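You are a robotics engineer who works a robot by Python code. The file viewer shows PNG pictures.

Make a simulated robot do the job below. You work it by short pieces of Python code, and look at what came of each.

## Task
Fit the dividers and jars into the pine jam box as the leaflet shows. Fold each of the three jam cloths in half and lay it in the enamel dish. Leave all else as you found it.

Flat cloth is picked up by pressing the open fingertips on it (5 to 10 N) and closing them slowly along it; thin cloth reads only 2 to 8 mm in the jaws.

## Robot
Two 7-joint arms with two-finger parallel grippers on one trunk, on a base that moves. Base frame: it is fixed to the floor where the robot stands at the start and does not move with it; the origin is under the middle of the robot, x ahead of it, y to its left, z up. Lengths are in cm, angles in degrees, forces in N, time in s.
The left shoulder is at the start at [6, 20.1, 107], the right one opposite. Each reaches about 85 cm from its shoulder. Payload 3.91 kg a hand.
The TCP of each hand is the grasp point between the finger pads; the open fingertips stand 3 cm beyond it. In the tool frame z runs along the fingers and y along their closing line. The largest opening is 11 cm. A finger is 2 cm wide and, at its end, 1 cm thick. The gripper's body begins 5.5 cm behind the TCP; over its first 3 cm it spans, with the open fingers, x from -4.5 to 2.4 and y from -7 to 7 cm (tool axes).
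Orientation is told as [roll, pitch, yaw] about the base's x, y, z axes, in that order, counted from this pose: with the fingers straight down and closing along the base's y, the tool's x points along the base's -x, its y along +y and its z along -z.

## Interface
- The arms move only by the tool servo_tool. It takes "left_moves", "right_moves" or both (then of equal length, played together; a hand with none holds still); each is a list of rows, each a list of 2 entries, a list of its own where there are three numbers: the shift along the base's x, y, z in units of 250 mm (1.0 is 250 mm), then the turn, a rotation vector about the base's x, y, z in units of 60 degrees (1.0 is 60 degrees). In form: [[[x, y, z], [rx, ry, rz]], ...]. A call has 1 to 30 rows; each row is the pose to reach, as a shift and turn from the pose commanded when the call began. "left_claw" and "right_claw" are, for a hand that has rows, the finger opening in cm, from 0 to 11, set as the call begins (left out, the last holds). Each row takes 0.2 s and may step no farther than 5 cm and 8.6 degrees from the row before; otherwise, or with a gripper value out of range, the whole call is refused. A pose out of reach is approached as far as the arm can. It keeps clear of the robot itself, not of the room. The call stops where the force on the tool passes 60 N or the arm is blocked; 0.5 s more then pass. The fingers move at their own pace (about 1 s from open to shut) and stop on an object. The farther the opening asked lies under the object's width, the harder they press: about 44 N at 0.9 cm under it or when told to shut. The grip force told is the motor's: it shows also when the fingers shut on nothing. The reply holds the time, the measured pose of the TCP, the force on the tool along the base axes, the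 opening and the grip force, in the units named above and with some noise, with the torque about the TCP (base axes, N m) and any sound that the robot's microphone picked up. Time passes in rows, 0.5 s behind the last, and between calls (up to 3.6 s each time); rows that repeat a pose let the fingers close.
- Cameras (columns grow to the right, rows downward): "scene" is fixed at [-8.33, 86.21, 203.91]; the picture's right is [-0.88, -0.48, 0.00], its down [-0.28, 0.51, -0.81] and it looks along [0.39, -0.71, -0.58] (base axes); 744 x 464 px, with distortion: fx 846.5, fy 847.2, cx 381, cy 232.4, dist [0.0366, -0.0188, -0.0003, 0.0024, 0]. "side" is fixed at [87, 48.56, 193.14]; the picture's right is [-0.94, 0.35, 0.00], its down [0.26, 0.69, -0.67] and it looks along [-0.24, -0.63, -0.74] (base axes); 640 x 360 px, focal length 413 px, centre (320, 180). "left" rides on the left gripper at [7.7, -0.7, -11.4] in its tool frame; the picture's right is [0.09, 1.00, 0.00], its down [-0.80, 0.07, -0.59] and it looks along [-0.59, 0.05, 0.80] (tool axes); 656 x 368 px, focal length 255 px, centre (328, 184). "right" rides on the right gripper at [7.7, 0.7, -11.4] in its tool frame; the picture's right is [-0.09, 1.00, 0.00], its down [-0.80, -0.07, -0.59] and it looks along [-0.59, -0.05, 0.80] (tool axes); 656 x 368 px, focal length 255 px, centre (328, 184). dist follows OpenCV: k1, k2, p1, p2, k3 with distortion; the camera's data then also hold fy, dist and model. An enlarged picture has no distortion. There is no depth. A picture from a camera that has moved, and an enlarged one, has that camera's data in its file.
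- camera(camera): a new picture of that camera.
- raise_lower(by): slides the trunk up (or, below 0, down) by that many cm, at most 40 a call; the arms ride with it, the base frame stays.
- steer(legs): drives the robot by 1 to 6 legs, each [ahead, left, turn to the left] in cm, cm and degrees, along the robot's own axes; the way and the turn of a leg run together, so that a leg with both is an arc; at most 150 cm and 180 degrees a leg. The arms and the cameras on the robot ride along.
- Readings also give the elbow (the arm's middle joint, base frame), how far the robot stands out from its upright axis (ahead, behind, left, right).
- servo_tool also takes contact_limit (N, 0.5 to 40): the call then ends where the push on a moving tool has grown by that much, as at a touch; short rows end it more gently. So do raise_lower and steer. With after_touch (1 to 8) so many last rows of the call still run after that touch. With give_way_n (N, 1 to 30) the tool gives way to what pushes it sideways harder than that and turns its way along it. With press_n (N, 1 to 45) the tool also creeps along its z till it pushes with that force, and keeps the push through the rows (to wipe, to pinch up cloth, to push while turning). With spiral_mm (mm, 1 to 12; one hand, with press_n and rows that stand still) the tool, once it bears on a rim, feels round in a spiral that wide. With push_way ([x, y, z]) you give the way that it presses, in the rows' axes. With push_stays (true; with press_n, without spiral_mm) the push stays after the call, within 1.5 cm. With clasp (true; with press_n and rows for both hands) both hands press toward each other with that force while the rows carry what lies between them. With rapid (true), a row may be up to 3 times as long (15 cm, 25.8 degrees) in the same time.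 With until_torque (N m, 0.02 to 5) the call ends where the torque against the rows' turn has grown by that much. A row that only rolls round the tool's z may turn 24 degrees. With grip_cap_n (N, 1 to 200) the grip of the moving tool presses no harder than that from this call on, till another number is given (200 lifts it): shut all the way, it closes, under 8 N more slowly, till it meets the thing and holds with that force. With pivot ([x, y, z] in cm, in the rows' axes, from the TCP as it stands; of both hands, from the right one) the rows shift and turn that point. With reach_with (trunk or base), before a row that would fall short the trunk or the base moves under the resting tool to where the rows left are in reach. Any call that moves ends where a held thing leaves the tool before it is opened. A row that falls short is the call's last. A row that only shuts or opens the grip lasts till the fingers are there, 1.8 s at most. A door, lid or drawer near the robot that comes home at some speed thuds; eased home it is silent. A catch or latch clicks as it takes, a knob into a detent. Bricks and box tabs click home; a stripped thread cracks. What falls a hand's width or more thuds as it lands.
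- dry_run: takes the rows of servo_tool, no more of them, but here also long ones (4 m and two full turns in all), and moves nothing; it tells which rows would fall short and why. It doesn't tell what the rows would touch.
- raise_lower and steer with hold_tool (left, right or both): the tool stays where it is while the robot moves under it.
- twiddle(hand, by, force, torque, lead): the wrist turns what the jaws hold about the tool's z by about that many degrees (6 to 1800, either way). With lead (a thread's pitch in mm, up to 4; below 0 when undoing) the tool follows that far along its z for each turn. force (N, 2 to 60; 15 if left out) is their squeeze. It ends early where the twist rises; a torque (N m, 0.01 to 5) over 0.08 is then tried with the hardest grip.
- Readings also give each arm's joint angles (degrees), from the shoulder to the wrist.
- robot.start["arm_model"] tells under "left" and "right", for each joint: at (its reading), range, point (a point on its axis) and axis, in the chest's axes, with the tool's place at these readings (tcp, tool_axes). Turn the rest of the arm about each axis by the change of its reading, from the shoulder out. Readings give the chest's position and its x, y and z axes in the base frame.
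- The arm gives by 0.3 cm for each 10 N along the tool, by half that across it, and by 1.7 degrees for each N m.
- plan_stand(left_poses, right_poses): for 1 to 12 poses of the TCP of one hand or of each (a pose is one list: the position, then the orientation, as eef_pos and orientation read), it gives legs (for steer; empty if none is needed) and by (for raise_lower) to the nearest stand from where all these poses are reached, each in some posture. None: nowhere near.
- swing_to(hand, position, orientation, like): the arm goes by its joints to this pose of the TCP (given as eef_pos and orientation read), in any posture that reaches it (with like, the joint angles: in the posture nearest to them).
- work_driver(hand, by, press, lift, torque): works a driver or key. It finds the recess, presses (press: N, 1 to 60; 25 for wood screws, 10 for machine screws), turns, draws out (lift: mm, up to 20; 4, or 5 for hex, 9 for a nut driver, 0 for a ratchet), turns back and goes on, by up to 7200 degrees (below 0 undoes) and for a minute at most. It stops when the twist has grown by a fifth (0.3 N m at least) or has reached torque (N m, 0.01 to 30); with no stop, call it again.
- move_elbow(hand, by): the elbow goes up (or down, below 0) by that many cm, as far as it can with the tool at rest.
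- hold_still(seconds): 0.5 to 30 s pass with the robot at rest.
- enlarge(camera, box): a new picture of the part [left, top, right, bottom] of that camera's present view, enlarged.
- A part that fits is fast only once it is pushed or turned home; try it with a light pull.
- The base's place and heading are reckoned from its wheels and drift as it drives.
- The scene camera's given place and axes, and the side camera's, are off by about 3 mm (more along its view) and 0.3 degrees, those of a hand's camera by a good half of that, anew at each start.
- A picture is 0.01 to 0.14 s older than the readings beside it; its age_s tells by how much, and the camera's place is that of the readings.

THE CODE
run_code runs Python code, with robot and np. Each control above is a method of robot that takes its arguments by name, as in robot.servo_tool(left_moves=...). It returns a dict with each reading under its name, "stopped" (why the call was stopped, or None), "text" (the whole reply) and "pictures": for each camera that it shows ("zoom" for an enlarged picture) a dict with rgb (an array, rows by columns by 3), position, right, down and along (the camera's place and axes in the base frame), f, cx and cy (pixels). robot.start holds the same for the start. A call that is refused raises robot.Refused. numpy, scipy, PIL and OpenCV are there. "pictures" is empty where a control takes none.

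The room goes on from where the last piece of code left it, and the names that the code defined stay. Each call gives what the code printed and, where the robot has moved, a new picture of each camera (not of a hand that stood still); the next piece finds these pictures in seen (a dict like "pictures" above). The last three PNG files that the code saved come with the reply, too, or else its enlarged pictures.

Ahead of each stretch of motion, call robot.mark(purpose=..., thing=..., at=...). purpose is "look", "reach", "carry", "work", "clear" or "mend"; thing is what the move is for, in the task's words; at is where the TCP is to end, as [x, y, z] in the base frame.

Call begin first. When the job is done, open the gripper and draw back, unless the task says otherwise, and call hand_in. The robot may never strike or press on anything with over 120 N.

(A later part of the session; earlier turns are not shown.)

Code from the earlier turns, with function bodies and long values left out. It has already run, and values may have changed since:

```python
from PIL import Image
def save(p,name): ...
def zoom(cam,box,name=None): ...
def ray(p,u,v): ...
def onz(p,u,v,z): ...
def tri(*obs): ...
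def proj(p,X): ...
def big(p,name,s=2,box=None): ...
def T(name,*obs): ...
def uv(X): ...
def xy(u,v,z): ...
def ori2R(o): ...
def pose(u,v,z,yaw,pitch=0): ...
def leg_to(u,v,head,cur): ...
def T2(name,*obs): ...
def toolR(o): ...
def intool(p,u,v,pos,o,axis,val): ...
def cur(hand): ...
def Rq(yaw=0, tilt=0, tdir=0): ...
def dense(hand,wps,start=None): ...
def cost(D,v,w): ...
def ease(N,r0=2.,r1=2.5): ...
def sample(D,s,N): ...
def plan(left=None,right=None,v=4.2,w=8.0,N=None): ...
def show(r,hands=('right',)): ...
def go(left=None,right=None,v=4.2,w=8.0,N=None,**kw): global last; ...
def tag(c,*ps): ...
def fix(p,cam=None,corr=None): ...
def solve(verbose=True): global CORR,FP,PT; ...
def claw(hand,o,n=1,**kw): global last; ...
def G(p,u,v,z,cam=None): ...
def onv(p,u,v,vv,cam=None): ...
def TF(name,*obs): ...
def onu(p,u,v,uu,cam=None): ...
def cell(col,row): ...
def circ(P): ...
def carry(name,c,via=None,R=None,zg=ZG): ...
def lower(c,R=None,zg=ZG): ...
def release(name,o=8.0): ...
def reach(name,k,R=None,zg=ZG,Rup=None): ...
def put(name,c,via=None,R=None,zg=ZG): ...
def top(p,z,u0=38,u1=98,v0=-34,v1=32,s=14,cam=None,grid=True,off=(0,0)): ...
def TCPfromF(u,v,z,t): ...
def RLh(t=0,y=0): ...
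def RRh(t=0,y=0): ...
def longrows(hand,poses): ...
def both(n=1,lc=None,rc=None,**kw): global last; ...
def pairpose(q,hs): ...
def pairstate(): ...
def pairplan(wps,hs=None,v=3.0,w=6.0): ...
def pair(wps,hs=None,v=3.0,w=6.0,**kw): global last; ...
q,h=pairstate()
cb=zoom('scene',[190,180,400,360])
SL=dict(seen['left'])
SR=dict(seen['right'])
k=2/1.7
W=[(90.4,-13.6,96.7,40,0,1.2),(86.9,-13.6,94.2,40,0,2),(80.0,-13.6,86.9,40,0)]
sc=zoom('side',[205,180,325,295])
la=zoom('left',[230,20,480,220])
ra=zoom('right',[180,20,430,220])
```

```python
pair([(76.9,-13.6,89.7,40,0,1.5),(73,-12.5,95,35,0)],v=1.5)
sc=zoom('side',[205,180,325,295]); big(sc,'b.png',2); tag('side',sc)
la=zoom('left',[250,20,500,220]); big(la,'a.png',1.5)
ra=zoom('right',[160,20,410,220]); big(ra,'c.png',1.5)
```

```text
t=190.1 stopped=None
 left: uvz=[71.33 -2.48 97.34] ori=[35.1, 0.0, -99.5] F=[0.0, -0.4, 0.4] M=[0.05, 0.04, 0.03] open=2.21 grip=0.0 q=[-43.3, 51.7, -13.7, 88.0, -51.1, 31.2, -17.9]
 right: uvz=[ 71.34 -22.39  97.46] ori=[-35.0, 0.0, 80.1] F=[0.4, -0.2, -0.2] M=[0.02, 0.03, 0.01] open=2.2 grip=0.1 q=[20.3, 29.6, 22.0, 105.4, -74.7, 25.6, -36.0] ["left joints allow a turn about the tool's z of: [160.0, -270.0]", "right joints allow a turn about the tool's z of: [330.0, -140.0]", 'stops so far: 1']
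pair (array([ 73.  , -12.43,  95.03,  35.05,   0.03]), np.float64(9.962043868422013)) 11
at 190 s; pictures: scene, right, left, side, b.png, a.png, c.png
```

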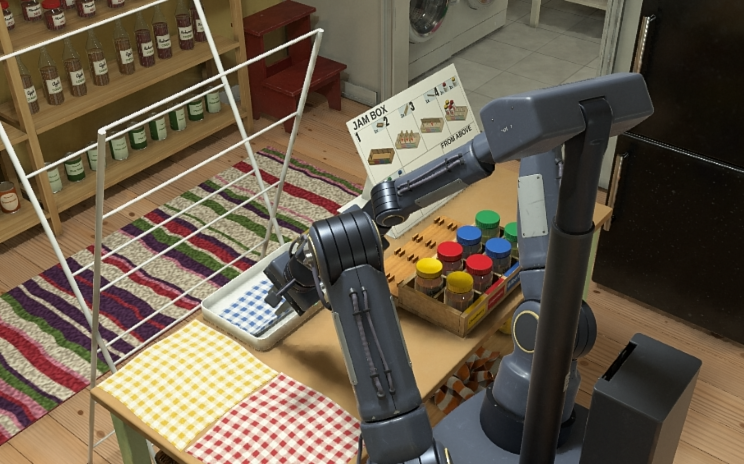

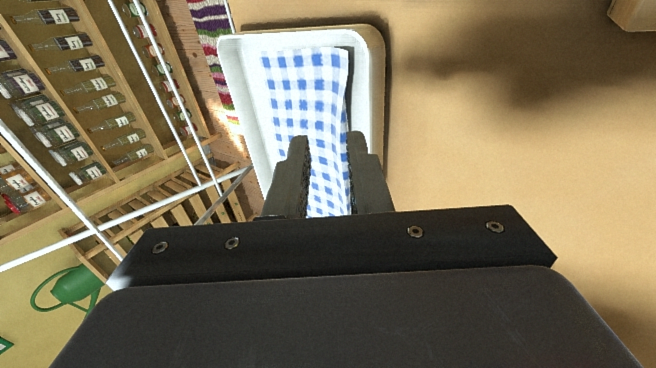

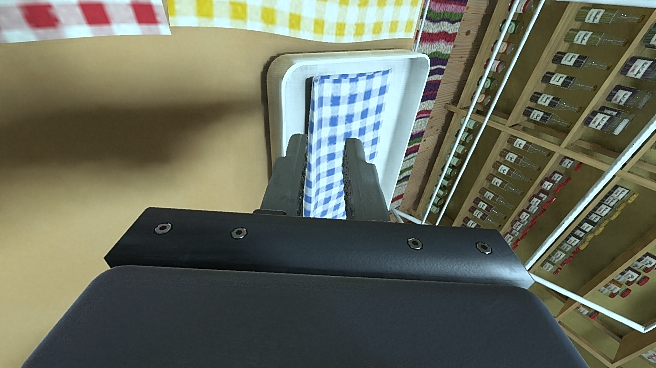

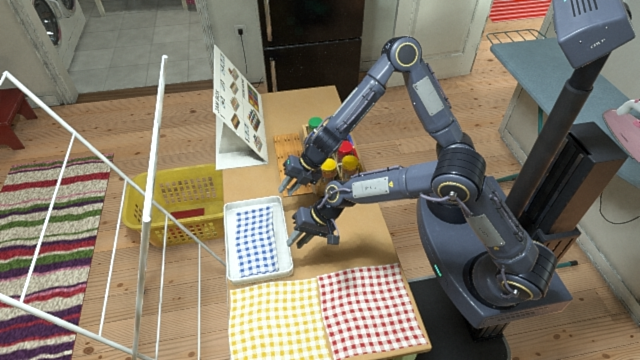

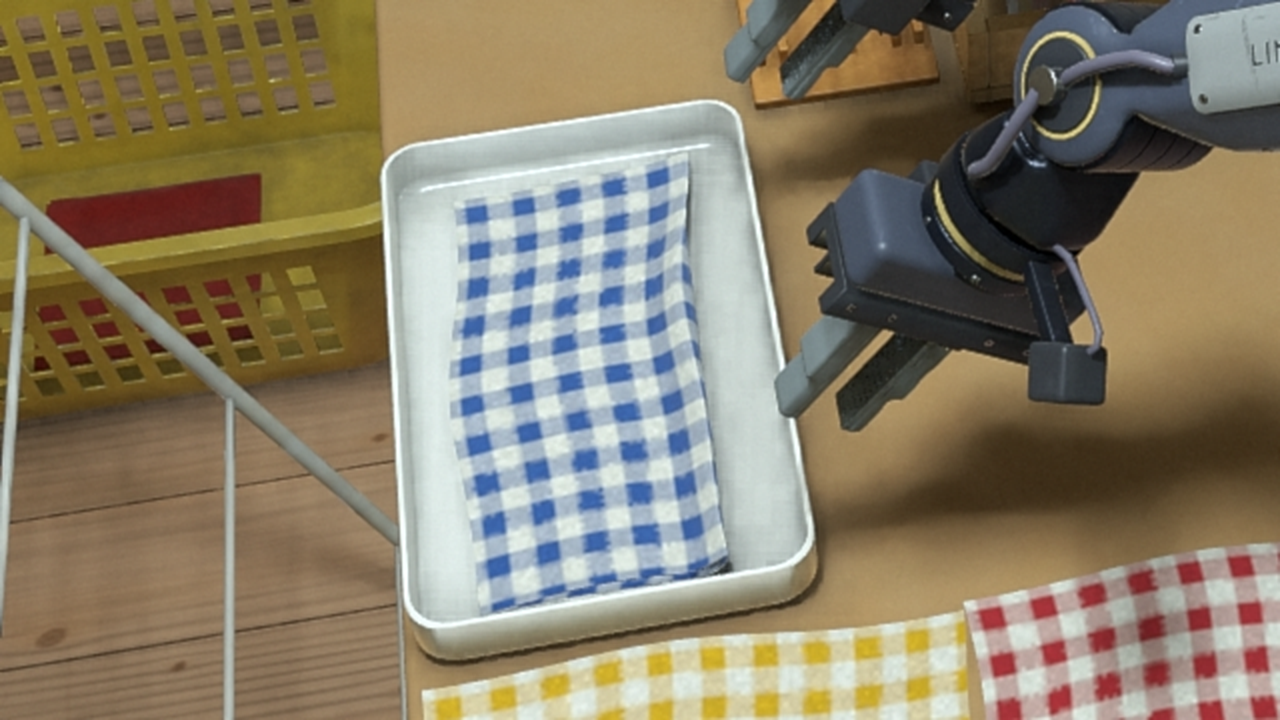

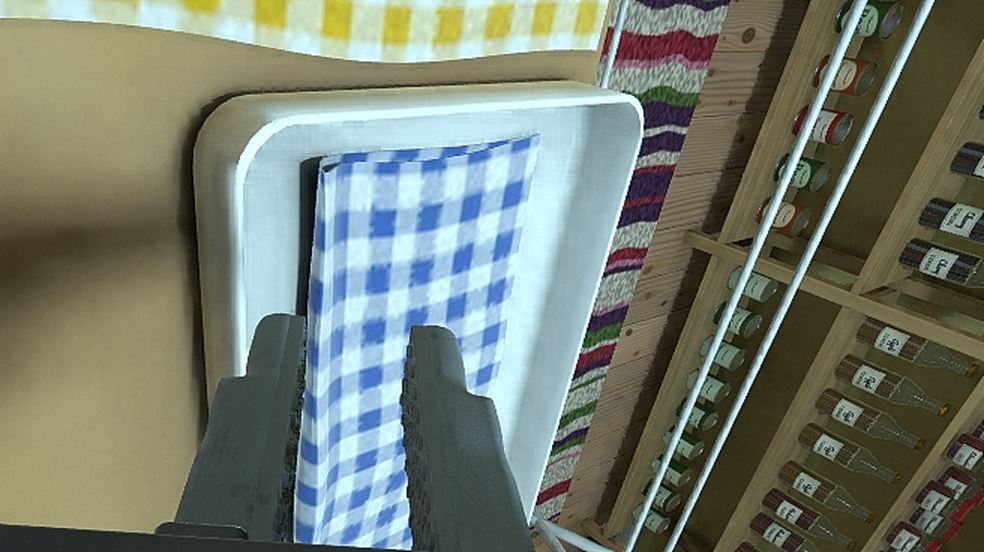

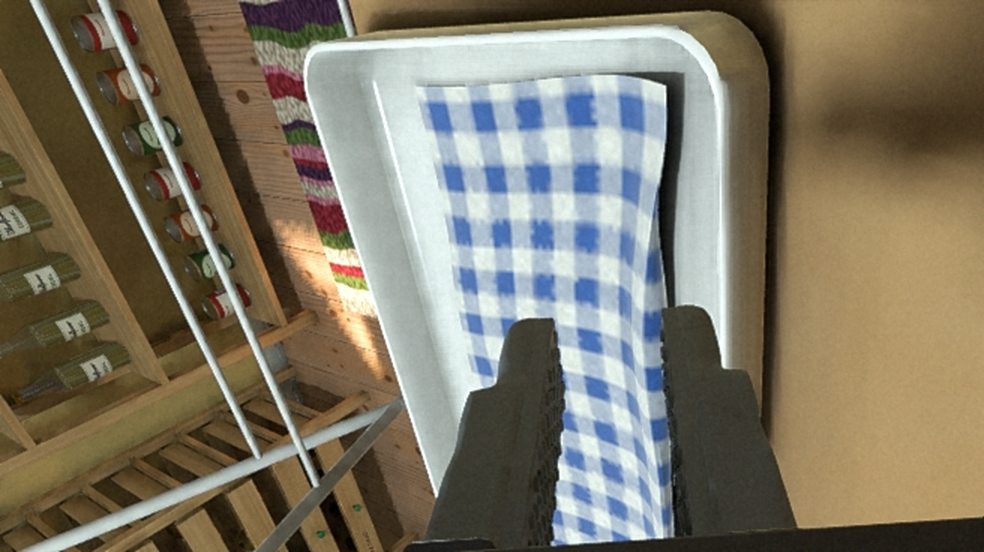

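```python
tag('left',la); tag('right',ra); k=2/1.5
TF('fold R',(sc,689,153),(ra,666*k,85*k)); TF('fold L',(sc,726,559),(la,322*k,171*k))
W=[(54.7,14.4,91.5,0,0,3.5),(54.7,14.4,84.8,0,0)]
print(robot.dry_run(**pairplan(W,9.95,v=3.2))['text'])
robot.mark(purpose='reach',thing='red jam cloth',at=list(pairpose(W[-1],9.95)['right'][0]))
pair(W,9.95,v=3.2,left_claw=5.0,right_claw=5.0)
SL=robot.camera(camera='left')['pictures']['left']; SR=robot.camera(camera='right')['pictures']['right']; tag('left',SL); tag('right',SR)
Image.fromarray(np.hstack([top(SL,84.3,38,72,18,32,18),top(SR,84.3,38,72,-3,11,18)])).save('a.png')
```

```text
fold R [ 77.17 -25.98  85.6 ] [0.1 0.1]
fold L [78.16 -1.4  85.24] [0.02 0.02]
every row is in reach
t=194.3 stopped=None
 left: uvz=[54.68 24.25 87.75] ori=[0.3, -0.1, -99.9] F=[0.1, -0.5, 0.4] M=[0.05, 0.01, 0.0] open=5.01 grip=0.0 q=[-1.8, 32.7, -3.9, 117.0, -33.3, 34.0, -63.8]
 right: uvz=[54.69  4.4  87.61] ori=[0.1, 0.0, 80.4] F=[0.0, 0.1, 0.1] M=[-0.01, 0.0, 0.0] open=5.0 grip=0.0 q=[-10.0, 54.8, 28.5, 103.5, -54.5, 52.6, -15.3] ["left joints allow a turn about the tool's z of: [130.0, -320.0]", "right joints allow a turn about the tool's z of: [280.0, -170.0]", 'stops so far: 1']
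pair (array([54.69, 14.32, 84.78,  0.1 , -0.02]), np.float64(9.923337889060287)) 15
at 194 s; pictures: scene, right, left, side, a.png
```

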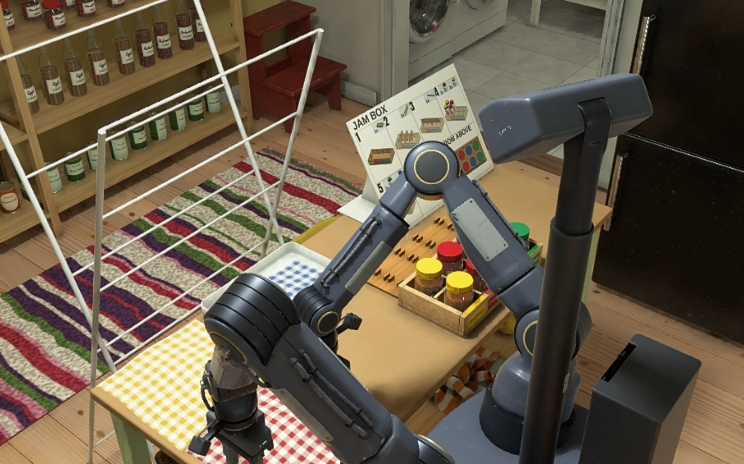

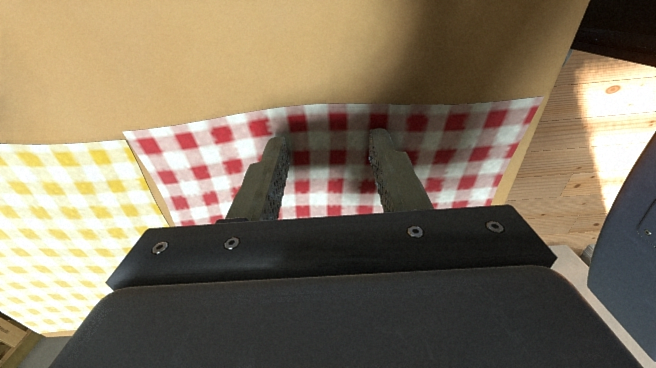

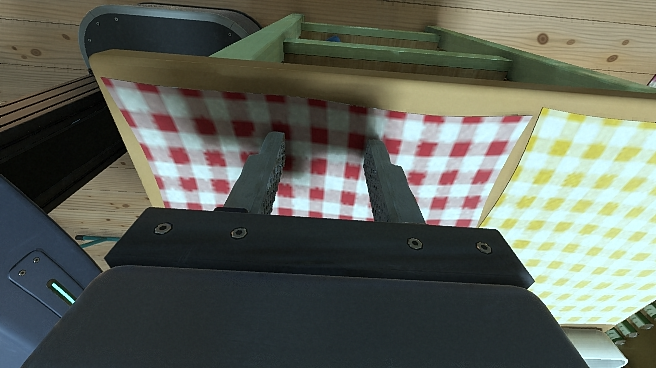

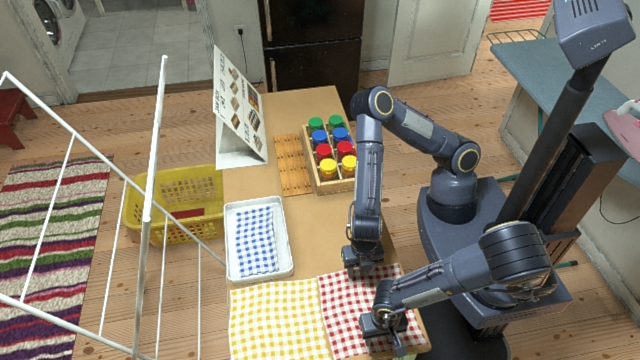

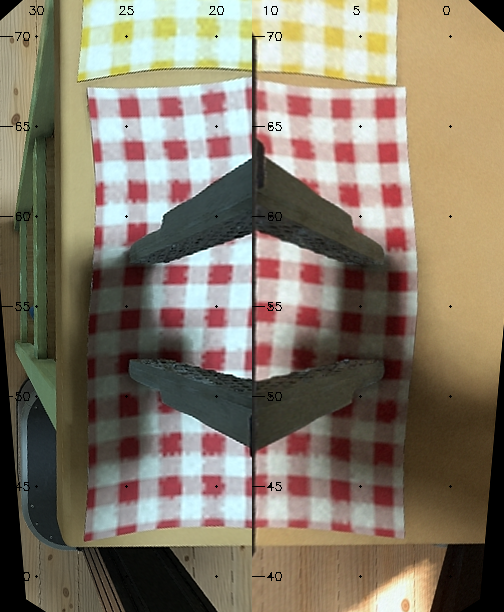

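```python
robot.mark(purpose='work',thing='red jam cloth',at=list(xy(54.7,4.4,87.15)))
both(6,press_n=7)
both(9,lc=0,rc=0,press_n=7,grip_cap_n=25)
ra=zoom('right',[120,60,540,220]); big(ra,'a.png',1.5)
la=zoom('left',[110,60,530,220]); big(la,'c.png',1.5)
```

```text
t=195.8 stopped=None
 left: uvz=[54.7  24.33 87.13] ori=[0.0, 0.2, -99.9] F=[-0.6, 1.0, 6.3] M=[0.09, -0.05, 0.03] open=5.0 grip=0.0 q=[-1.7, 34.0, -4.3, 116.6, -33.7, 33.5, -63.6]
 right: uvz=[54.7   4.39 87.14] ori=[0.0, 0.1, 80.3] F=[-1.5, 0.0, 8.5] M=[-0.12, -0.04, 0.01] open=5.0 grip=0.0 q=[-10.2, 55.4, 28.0, 103.4, -55.0, 52.0, -15.0] ["left joints allow a turn about the tool's z of: [130.0, -320.0]", "right joints allow a turn about the tool's z of: [280.0, -170.0]", 'stops so far: 1']
t=199.9 stopped=None
 left: uvz=[54.74 24.31 87.13] ori=[0.0, -0.1, -99.9] F=[-0.3, -1.2, 9.3] M=[0.08, 0.0, 0.01] open=0.2 grip=26.5 q=[-1.4, 33.9, -4.0, 116.5, -33.5, 33.4, -63.9]
 right: uvz=[54.7   4.45 87.14] ori=[0.1, 0.1, 80.2] F=[-0.4, 0.8, 3.8] M=[-0.06, 0.01, 0.0] open=0.21 grip=26.6 q=[-10.3, 55.4, 27.9, 103.3, -54.8, 52.1, -14.9] ["left joints allow a turn about the tool's z of: [130.0, -320.0]", "right joints allow a turn about the tool's z of: [280.0, -170.0]", 'stops so far: 1']
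at 200 s; pictures: scene, right, left, side, a.png, c.png
```

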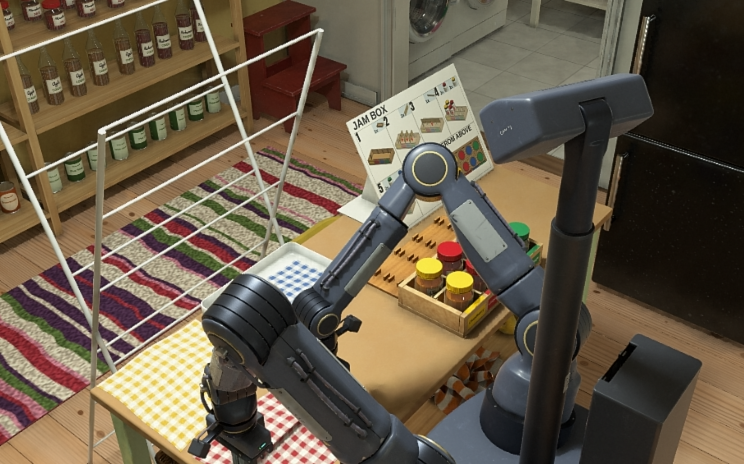

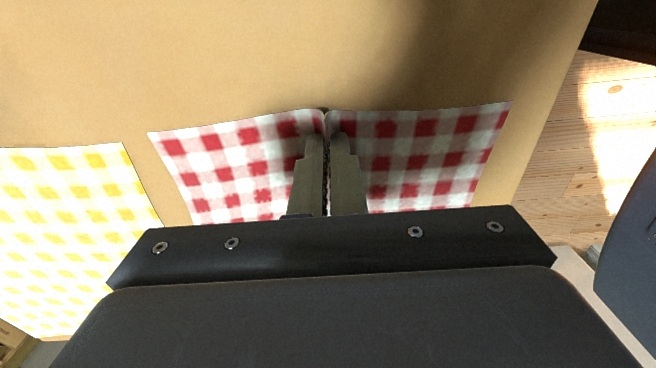

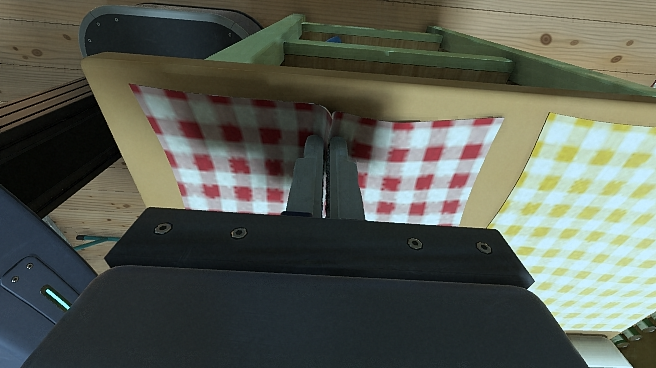

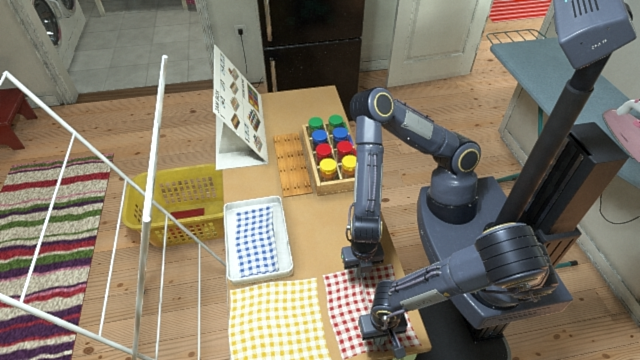

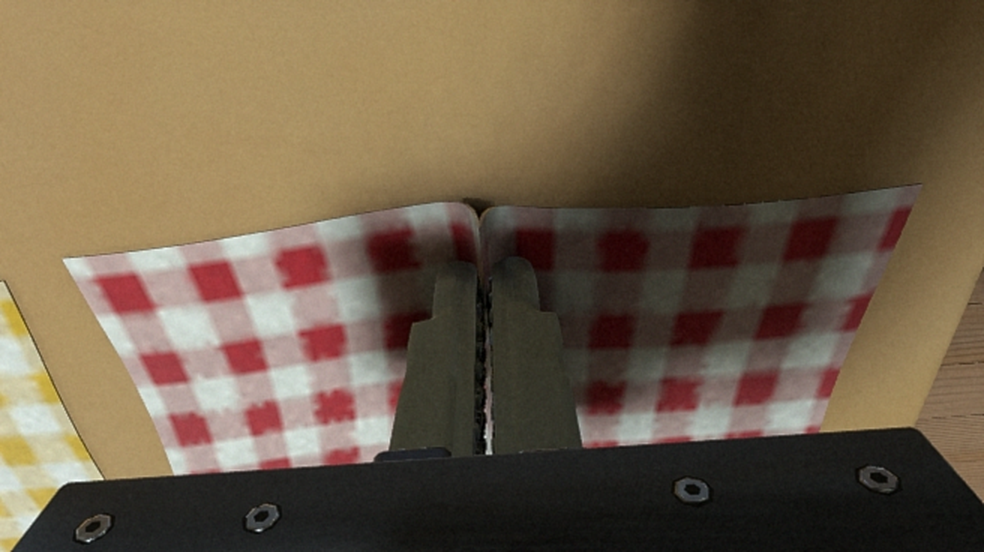

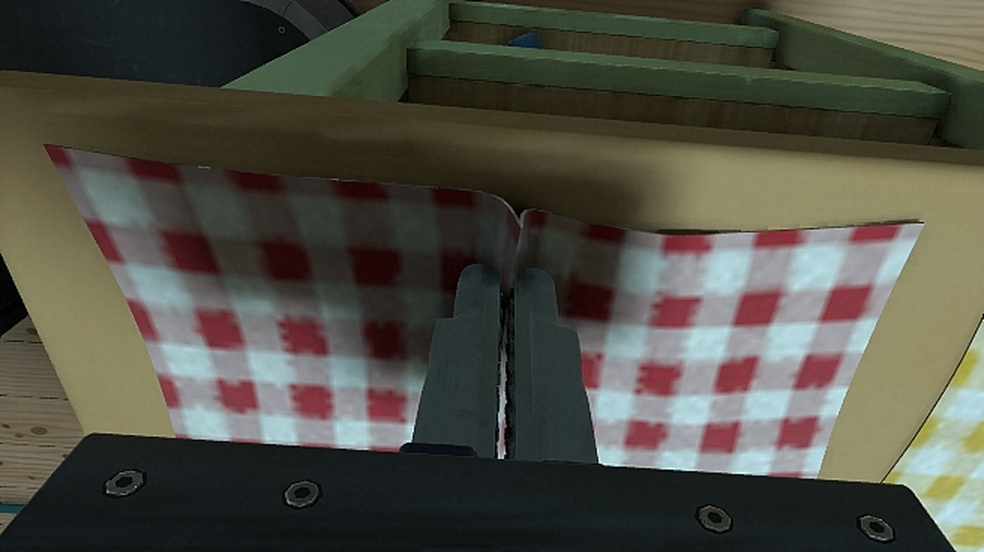

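```python
q,h=pairstate()
W=[(q[0],q[1],100.3,0,q[4],4),(88.6,-13.6,100.3,40,0)]
print(robot.dry_run(**pairplan(W))['text'])
robot.mark(purpose='work',thing='red jam cloth',at=list(pairpose(W[-1],h)['right'][0]))
pair(W,v=2.9)
sc=zoom('side',[205,150,345,290]); big(sc,'b.png',2); tag('side',sc)
cb=zoom('scene',[190,230,330,360]); big(cb,'c.png',2); tag('scene',cb)
la=zoom('left',[215,40,375,220]); tag('left',la)
ra=zoom('right',[280,40,440,220]); tag('right',ra)
Image.fromarray(np.hstack([la['rgb'],ra['rgb']]).astype(np.uint8)).save('a.png')
```

```text
every row is in reach
t=205.9 stopped=None
 left: uvz=[ 86.73  -3.61 102.24] ori=[40.1, -0.1, -99.4] F=[0.0, -0.7, 0.3] M=[0.03, 0.07, 0.01] open=0.2 grip=26.9 q=[-29.5, 67.1, -2.0, 45.5, -45.1, 46.3, -42.4]
 right: uvz=[ 86.76 -23.56 102.41] ori=[-39.8, 0.1, 80.5] F=[0.2, 0.2, -0.3] M=[0.01, 0.01, 0.0] open=0.21 grip=27.3 q=[18.3, 47.1, 30.0, 67.8, -61.4, 38.4, -62.0] ["left joints allow a turn about the tool's z of: [130.0, -240.0]", "right joints allow a turn about the tool's z of: [300.0, -110.0]", 'stops so far: 1']
pair (array([ 88.61, -13.58, 100.1 ,  39.95,   0.06]), np.float64(9.97691420144775)) 23
at 206 s; pictures: scene, right, left, side, b.png, c.png, a.png
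```

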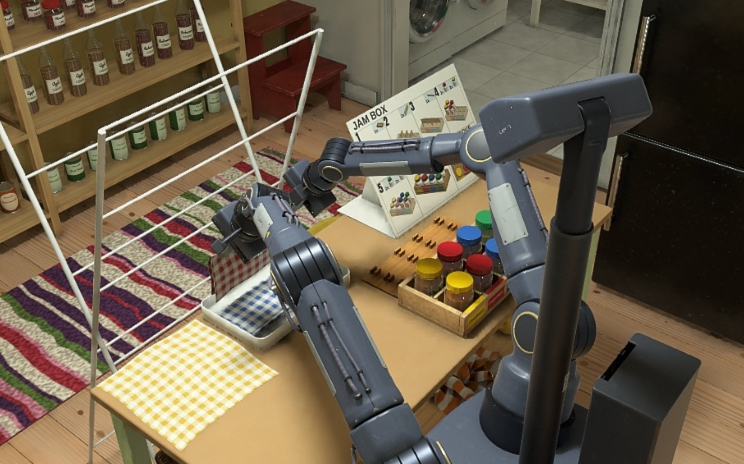

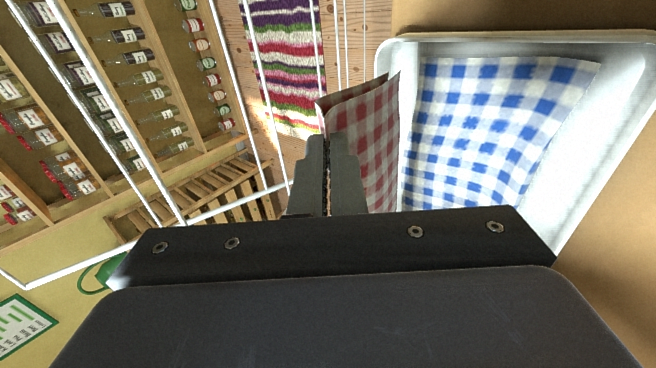

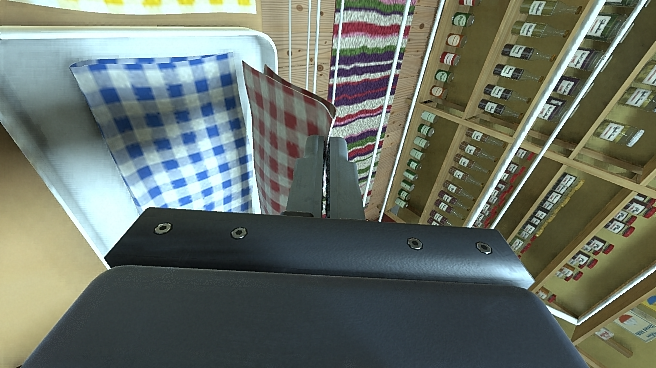

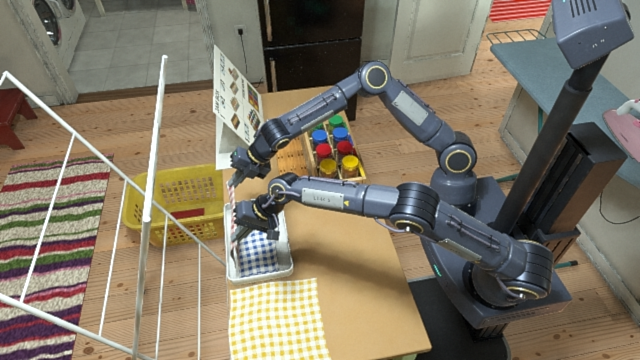

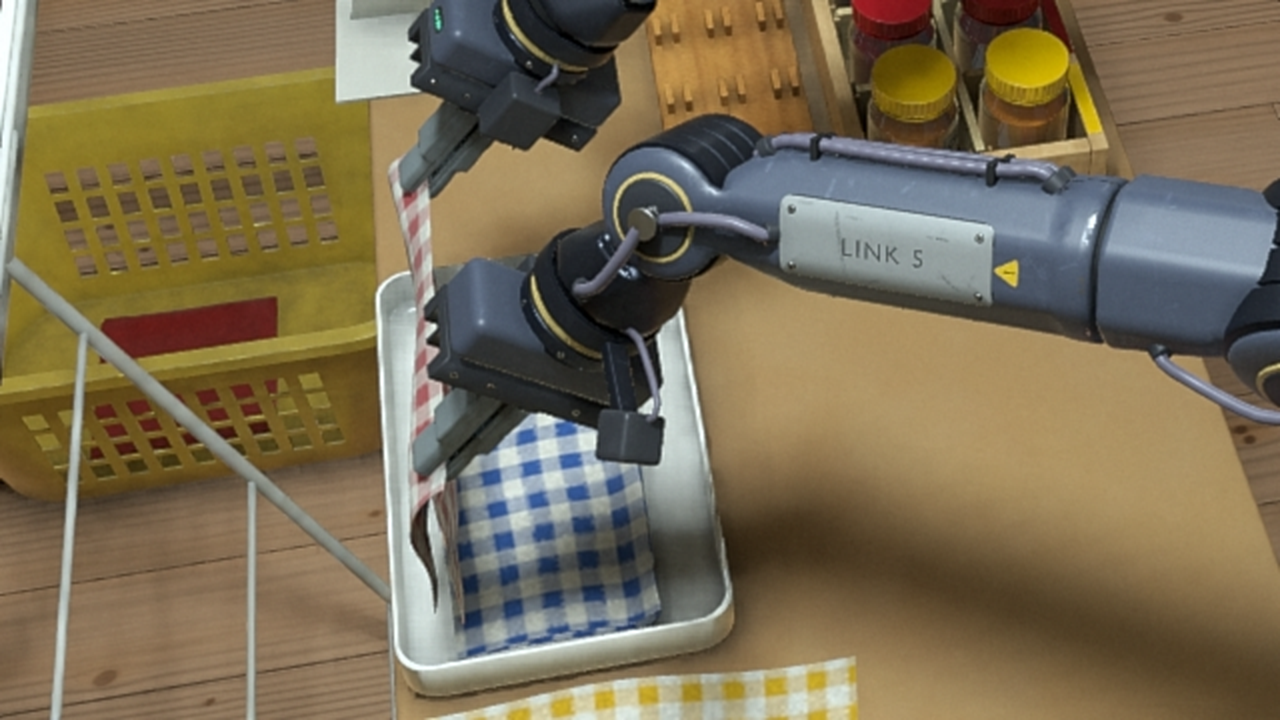

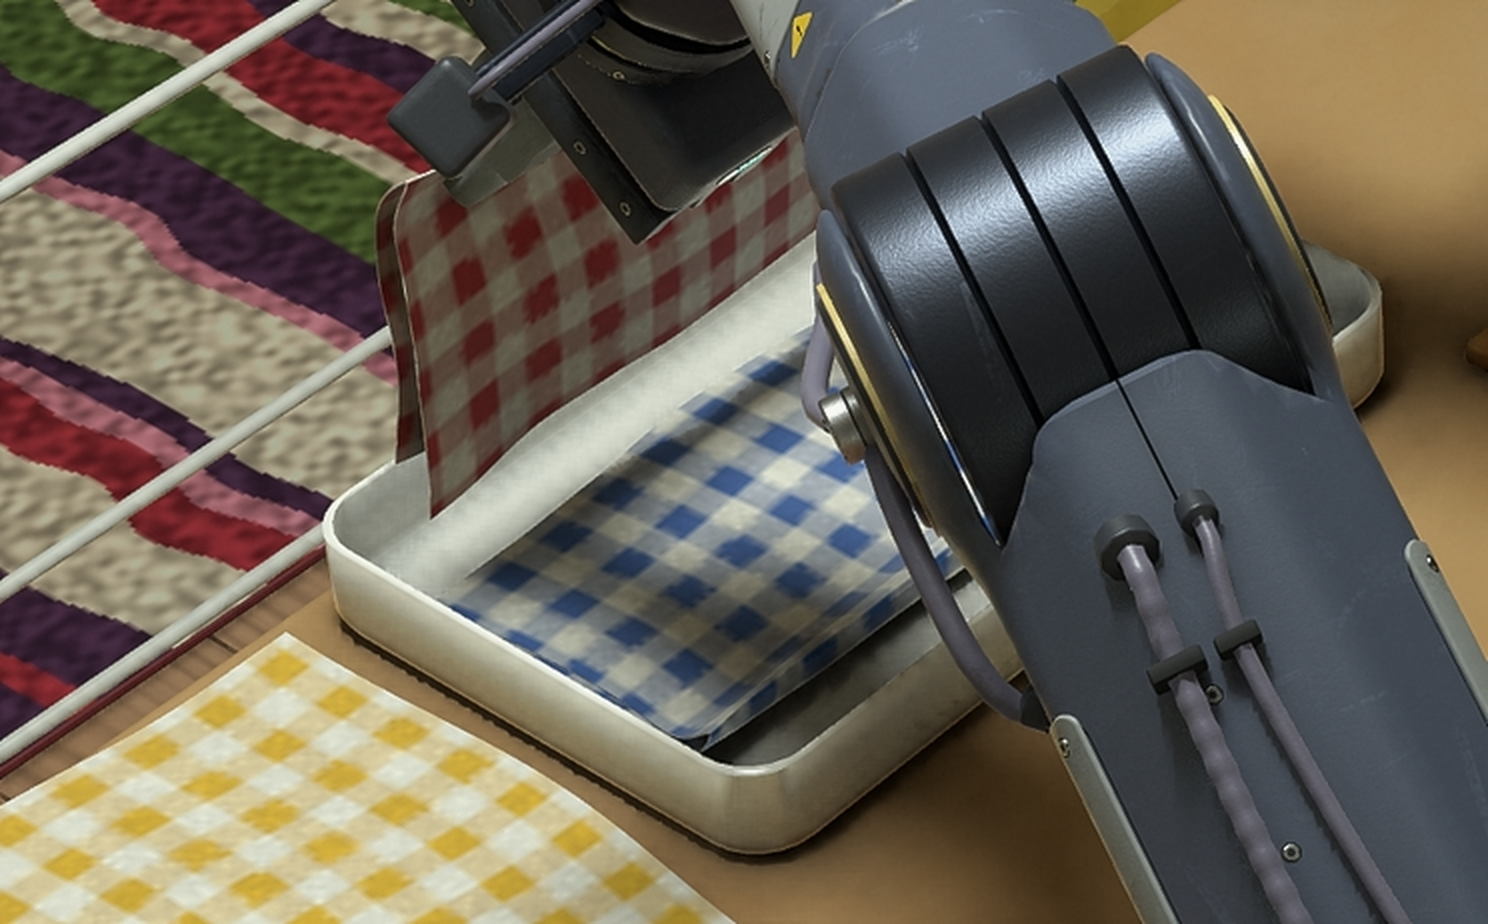

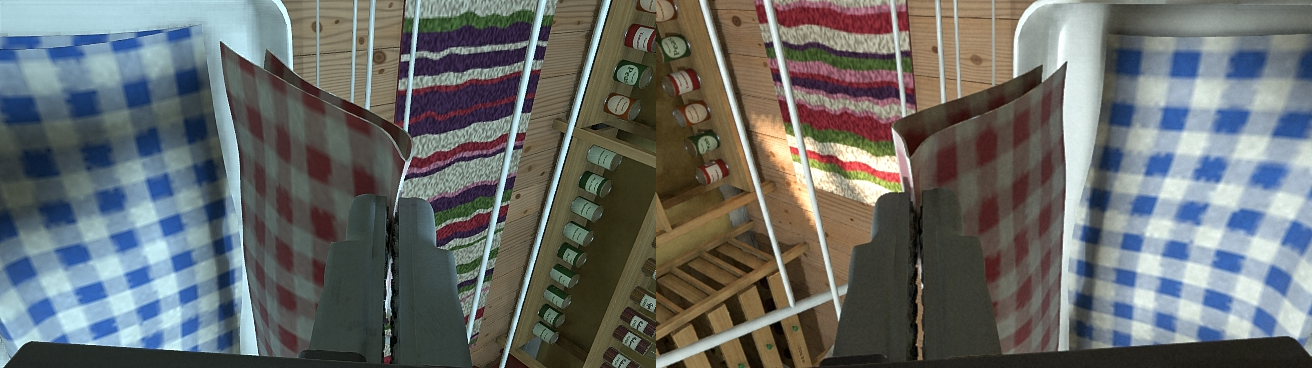

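```python
W=[(90.2,-13.65,96.9,40,0,1.2),(86.7,-13.65,94.4,40,0,2),(79.8,-13.65,87.4,40,0)]
robot.mark(purpose='carry',thing='red jam cloth',at=list(pairpose(W[-1],h)['right'][0]))
pair(W,v=1.1)
def views():
    global sc,la,ra
    sc=zoom('side',[205,180,325,295]); big(sc,'b.png',2); tag('side',sc)
    la=zoom('left',[240,20,490,220]); big(la,'a.png',1.5); tag('left',la)
    ra=zoom('right',[170,20,420,220]); big(ra,'c.png',1.5); tag('right',ra)
views()
```

```text
t=210.5 stopped=None
 left: uvz=[77.85 -3.68 89.67] ori=[40.0, 0.0, -99.9] F=[0.0, -0.3, 0.4] M=[0.02, 0.06, 0.01] open=0.2 grip=27.1 q=[-41.3, 67.8, -20.3, 76.1, -55.4, 21.5, -11.2]
 right: uvz=[ 77.85 -23.59  89.66] ori=[-39.9, 0.1, 80.5] F=[0.3, 0.1, 0.1] M=[0.02, 0.07, 0.02] open=0.21 grip=26.9 q=[15.3, 44.7, 9.7, 94.8, -102.5, 15.2, -11.2] ["left joints allow a turn about the tool's z of: [170.0, -270.0]", "right joints allow a turn about the tool's z of: [240.0, -230.0]", 'stops so far: 1']
pair (array([ 79.71, -13.63,  87.44,  39.95,  -0.02]), np.float64(9.9531861707116)) 19
at 210 s; pictures: scene, right, left, side, b.png, a.png, c.png
```

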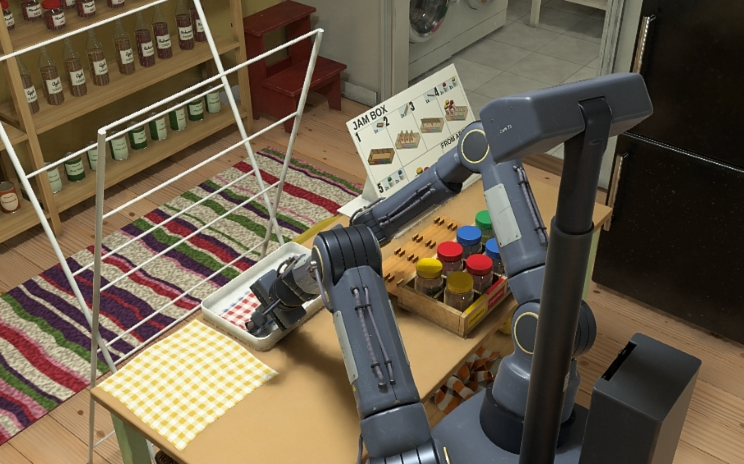

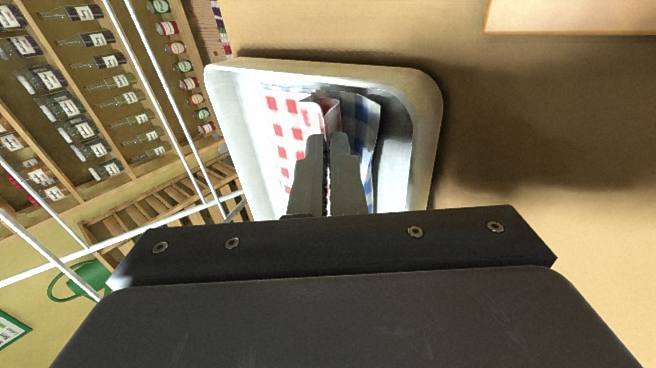

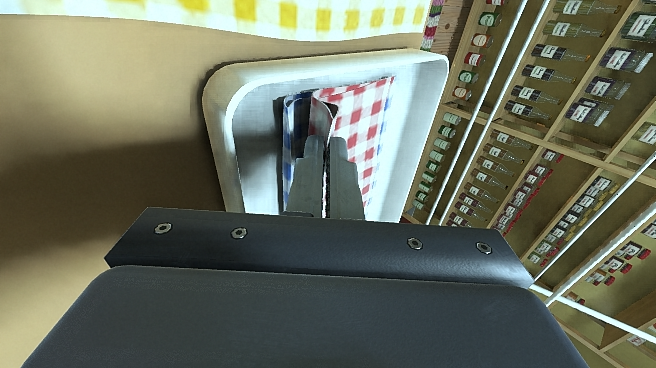

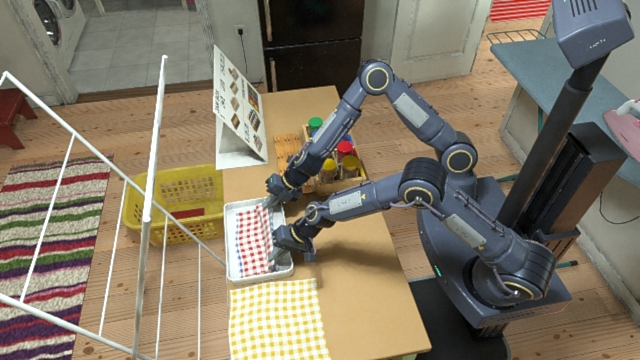

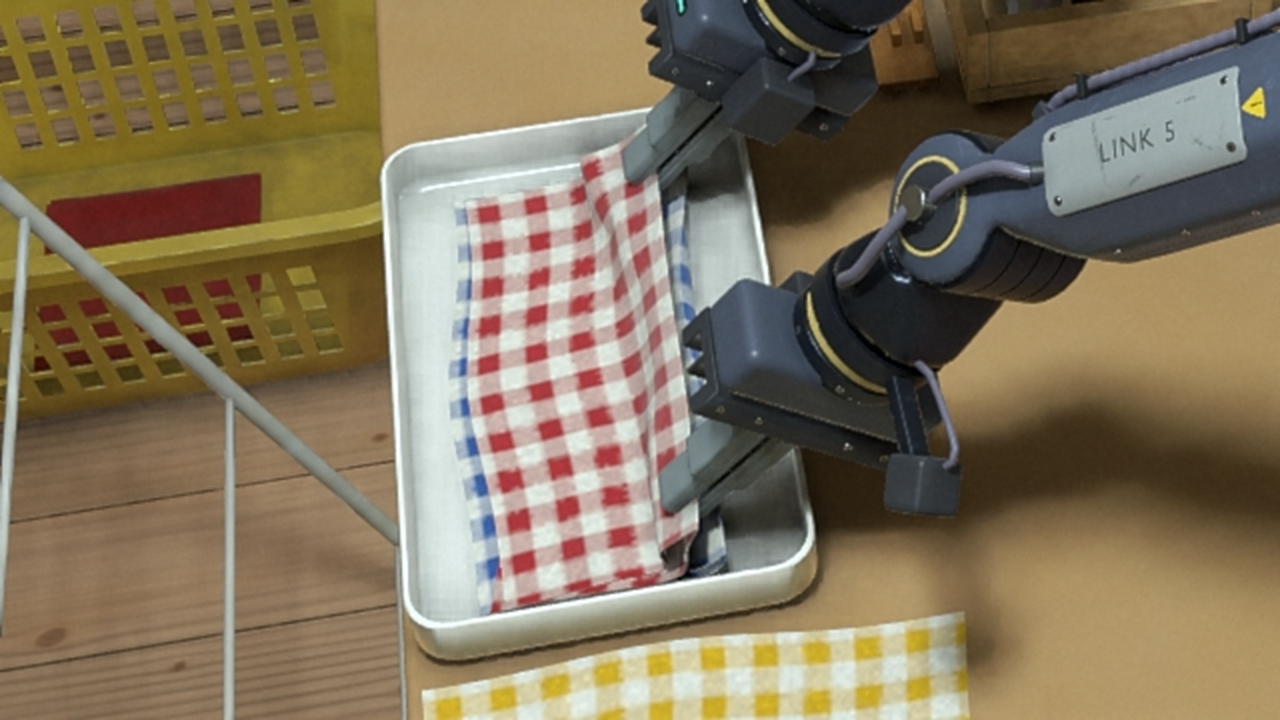

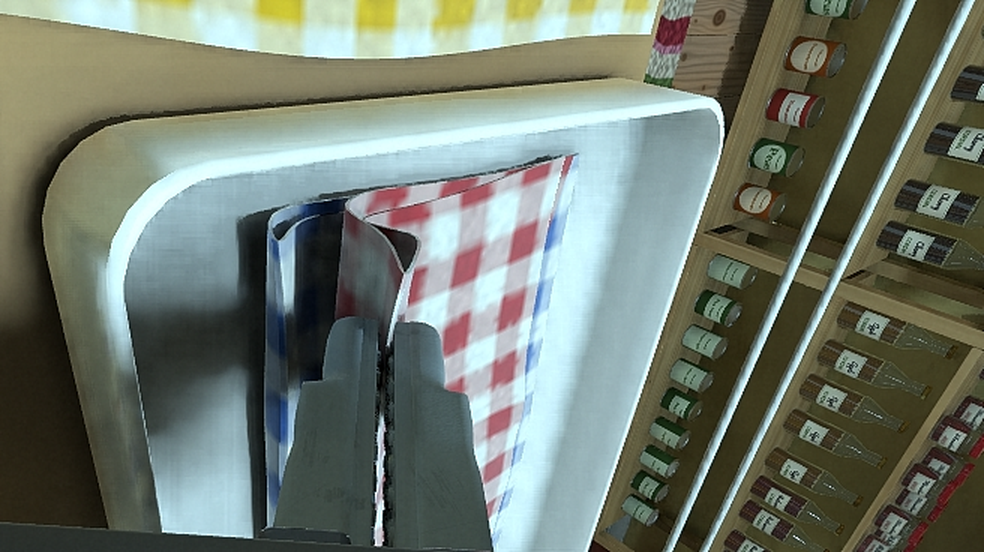

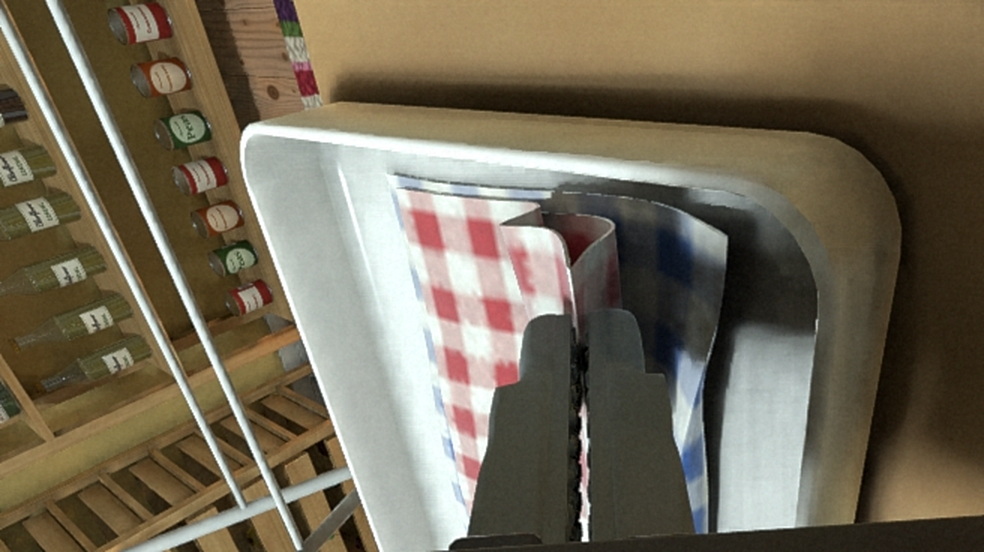

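```python
pair([(78.7,-13.63,87.55,40,0)],v=0.8)
robot.mark(purpose='clear',thing='red jam cloth',at=list(pairpose((74,-11,94,35,0),h)['right'][0]))
both(1,lc=2.2,rc=2.2)
pair([(76.2,-13.63,90.2,40,0,1.5),(74,-12,95,35,0)],v=1.5)
views()
```

```text
t=211.8 stopped=None
 left: uvz=[76.84 -3.7  89.75] ori=[39.9, 0.0, -99.4] F=[-0.1, -0.8, 0.5] M=[0.04, 0.07, 0.02] open=0.2 grip=27.2 q=[-43.0, 67.2, -21.7, 78.3, -55.6, 21.0, -9.0]
 right: uvz=[ 76.89 -23.62  89.76] ori=[-40.2, -0.3, 80.0] F=[0.5, 0.2, 0.1] M=[0.03, 0.08, 0.01] open=0.21 grip=26.5 q=[16.8, 43.7, 11.3, 97.2, -108.1, 16.2, -5.7] ["left joints allow a turn about the tool's z of: [170.0, -270.0]", "right joints allow a turn about the tool's z of: [240.0, -230.0]", 'stops so far: 1']
pair (array([ 78.73, -13.65,  87.54,  40.05,   0.17]), np.float64(9.967407920929343)) 5
t=212.5 stopped=None
 left: uvz=[76.89 -3.71 89.77] ori=[39.8, 0.1, -99.4] F=[0.0, -0.2, 0.5] M=[0.02, 0.05, 0.01] open=2.2 grip=0.1 q=[-42.9, 67.2, -21.4, 78.1, -55.5, 21.3, -9.3]
 right: uvz=[ 76.92 -23.62  89.76] ori=[-40.1, -0.4, 80.0] F=[0.0, 0.0, 0.1] M=[0.0, 0.02, 0.0] open=2.21 grip=0.1 q=[16.6, 43.7, 11.2, 97.1, -107.5, 16.0, -6.1] ["left joints allow a turn about the tool's z of: [170.0, -270.0]", "right joints allow a turn about the tool's z of: [240.0, -230.0]", 'stops so far: 1']
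t=215.1 stopped=None
 left: uvz=[72.31 -1.99 97.43] ori=[35.1, -0.1, -100.0] F=[0.0, -0.4, 0.4] M=[0.05, 0.04, 0.03] open=2.2 grip=0.1 q=[-41.8, 51.8, -13.3, 86.7, -50.1, 30.9, -20.6]
 right: uvz=[ 72.33 -21.94  97.38] ori=[-35.1, 0.2, 80.6] F=[0.0, -0.2, -0.2] M=[0.01, -0.01, 0.02] open=2.21 grip=0.2 q=[15.4, 30.4, 16.6, 103.4, -71.1, 24.0, -38.6] ["left joints allow a turn about the tool's z of: [160.0, -270.0]", "right joints allow a turn about the tool's z of: [330.0, -140.0]", 'stops so far: 1']
pair (array([ 73.99, -11.97,  95.03,  35.1 ,   0.06]), np.float64(9.969147713876309)) 9
at 215 s; pictures: scene, right, left, side, b.png, a.png, c.png
```

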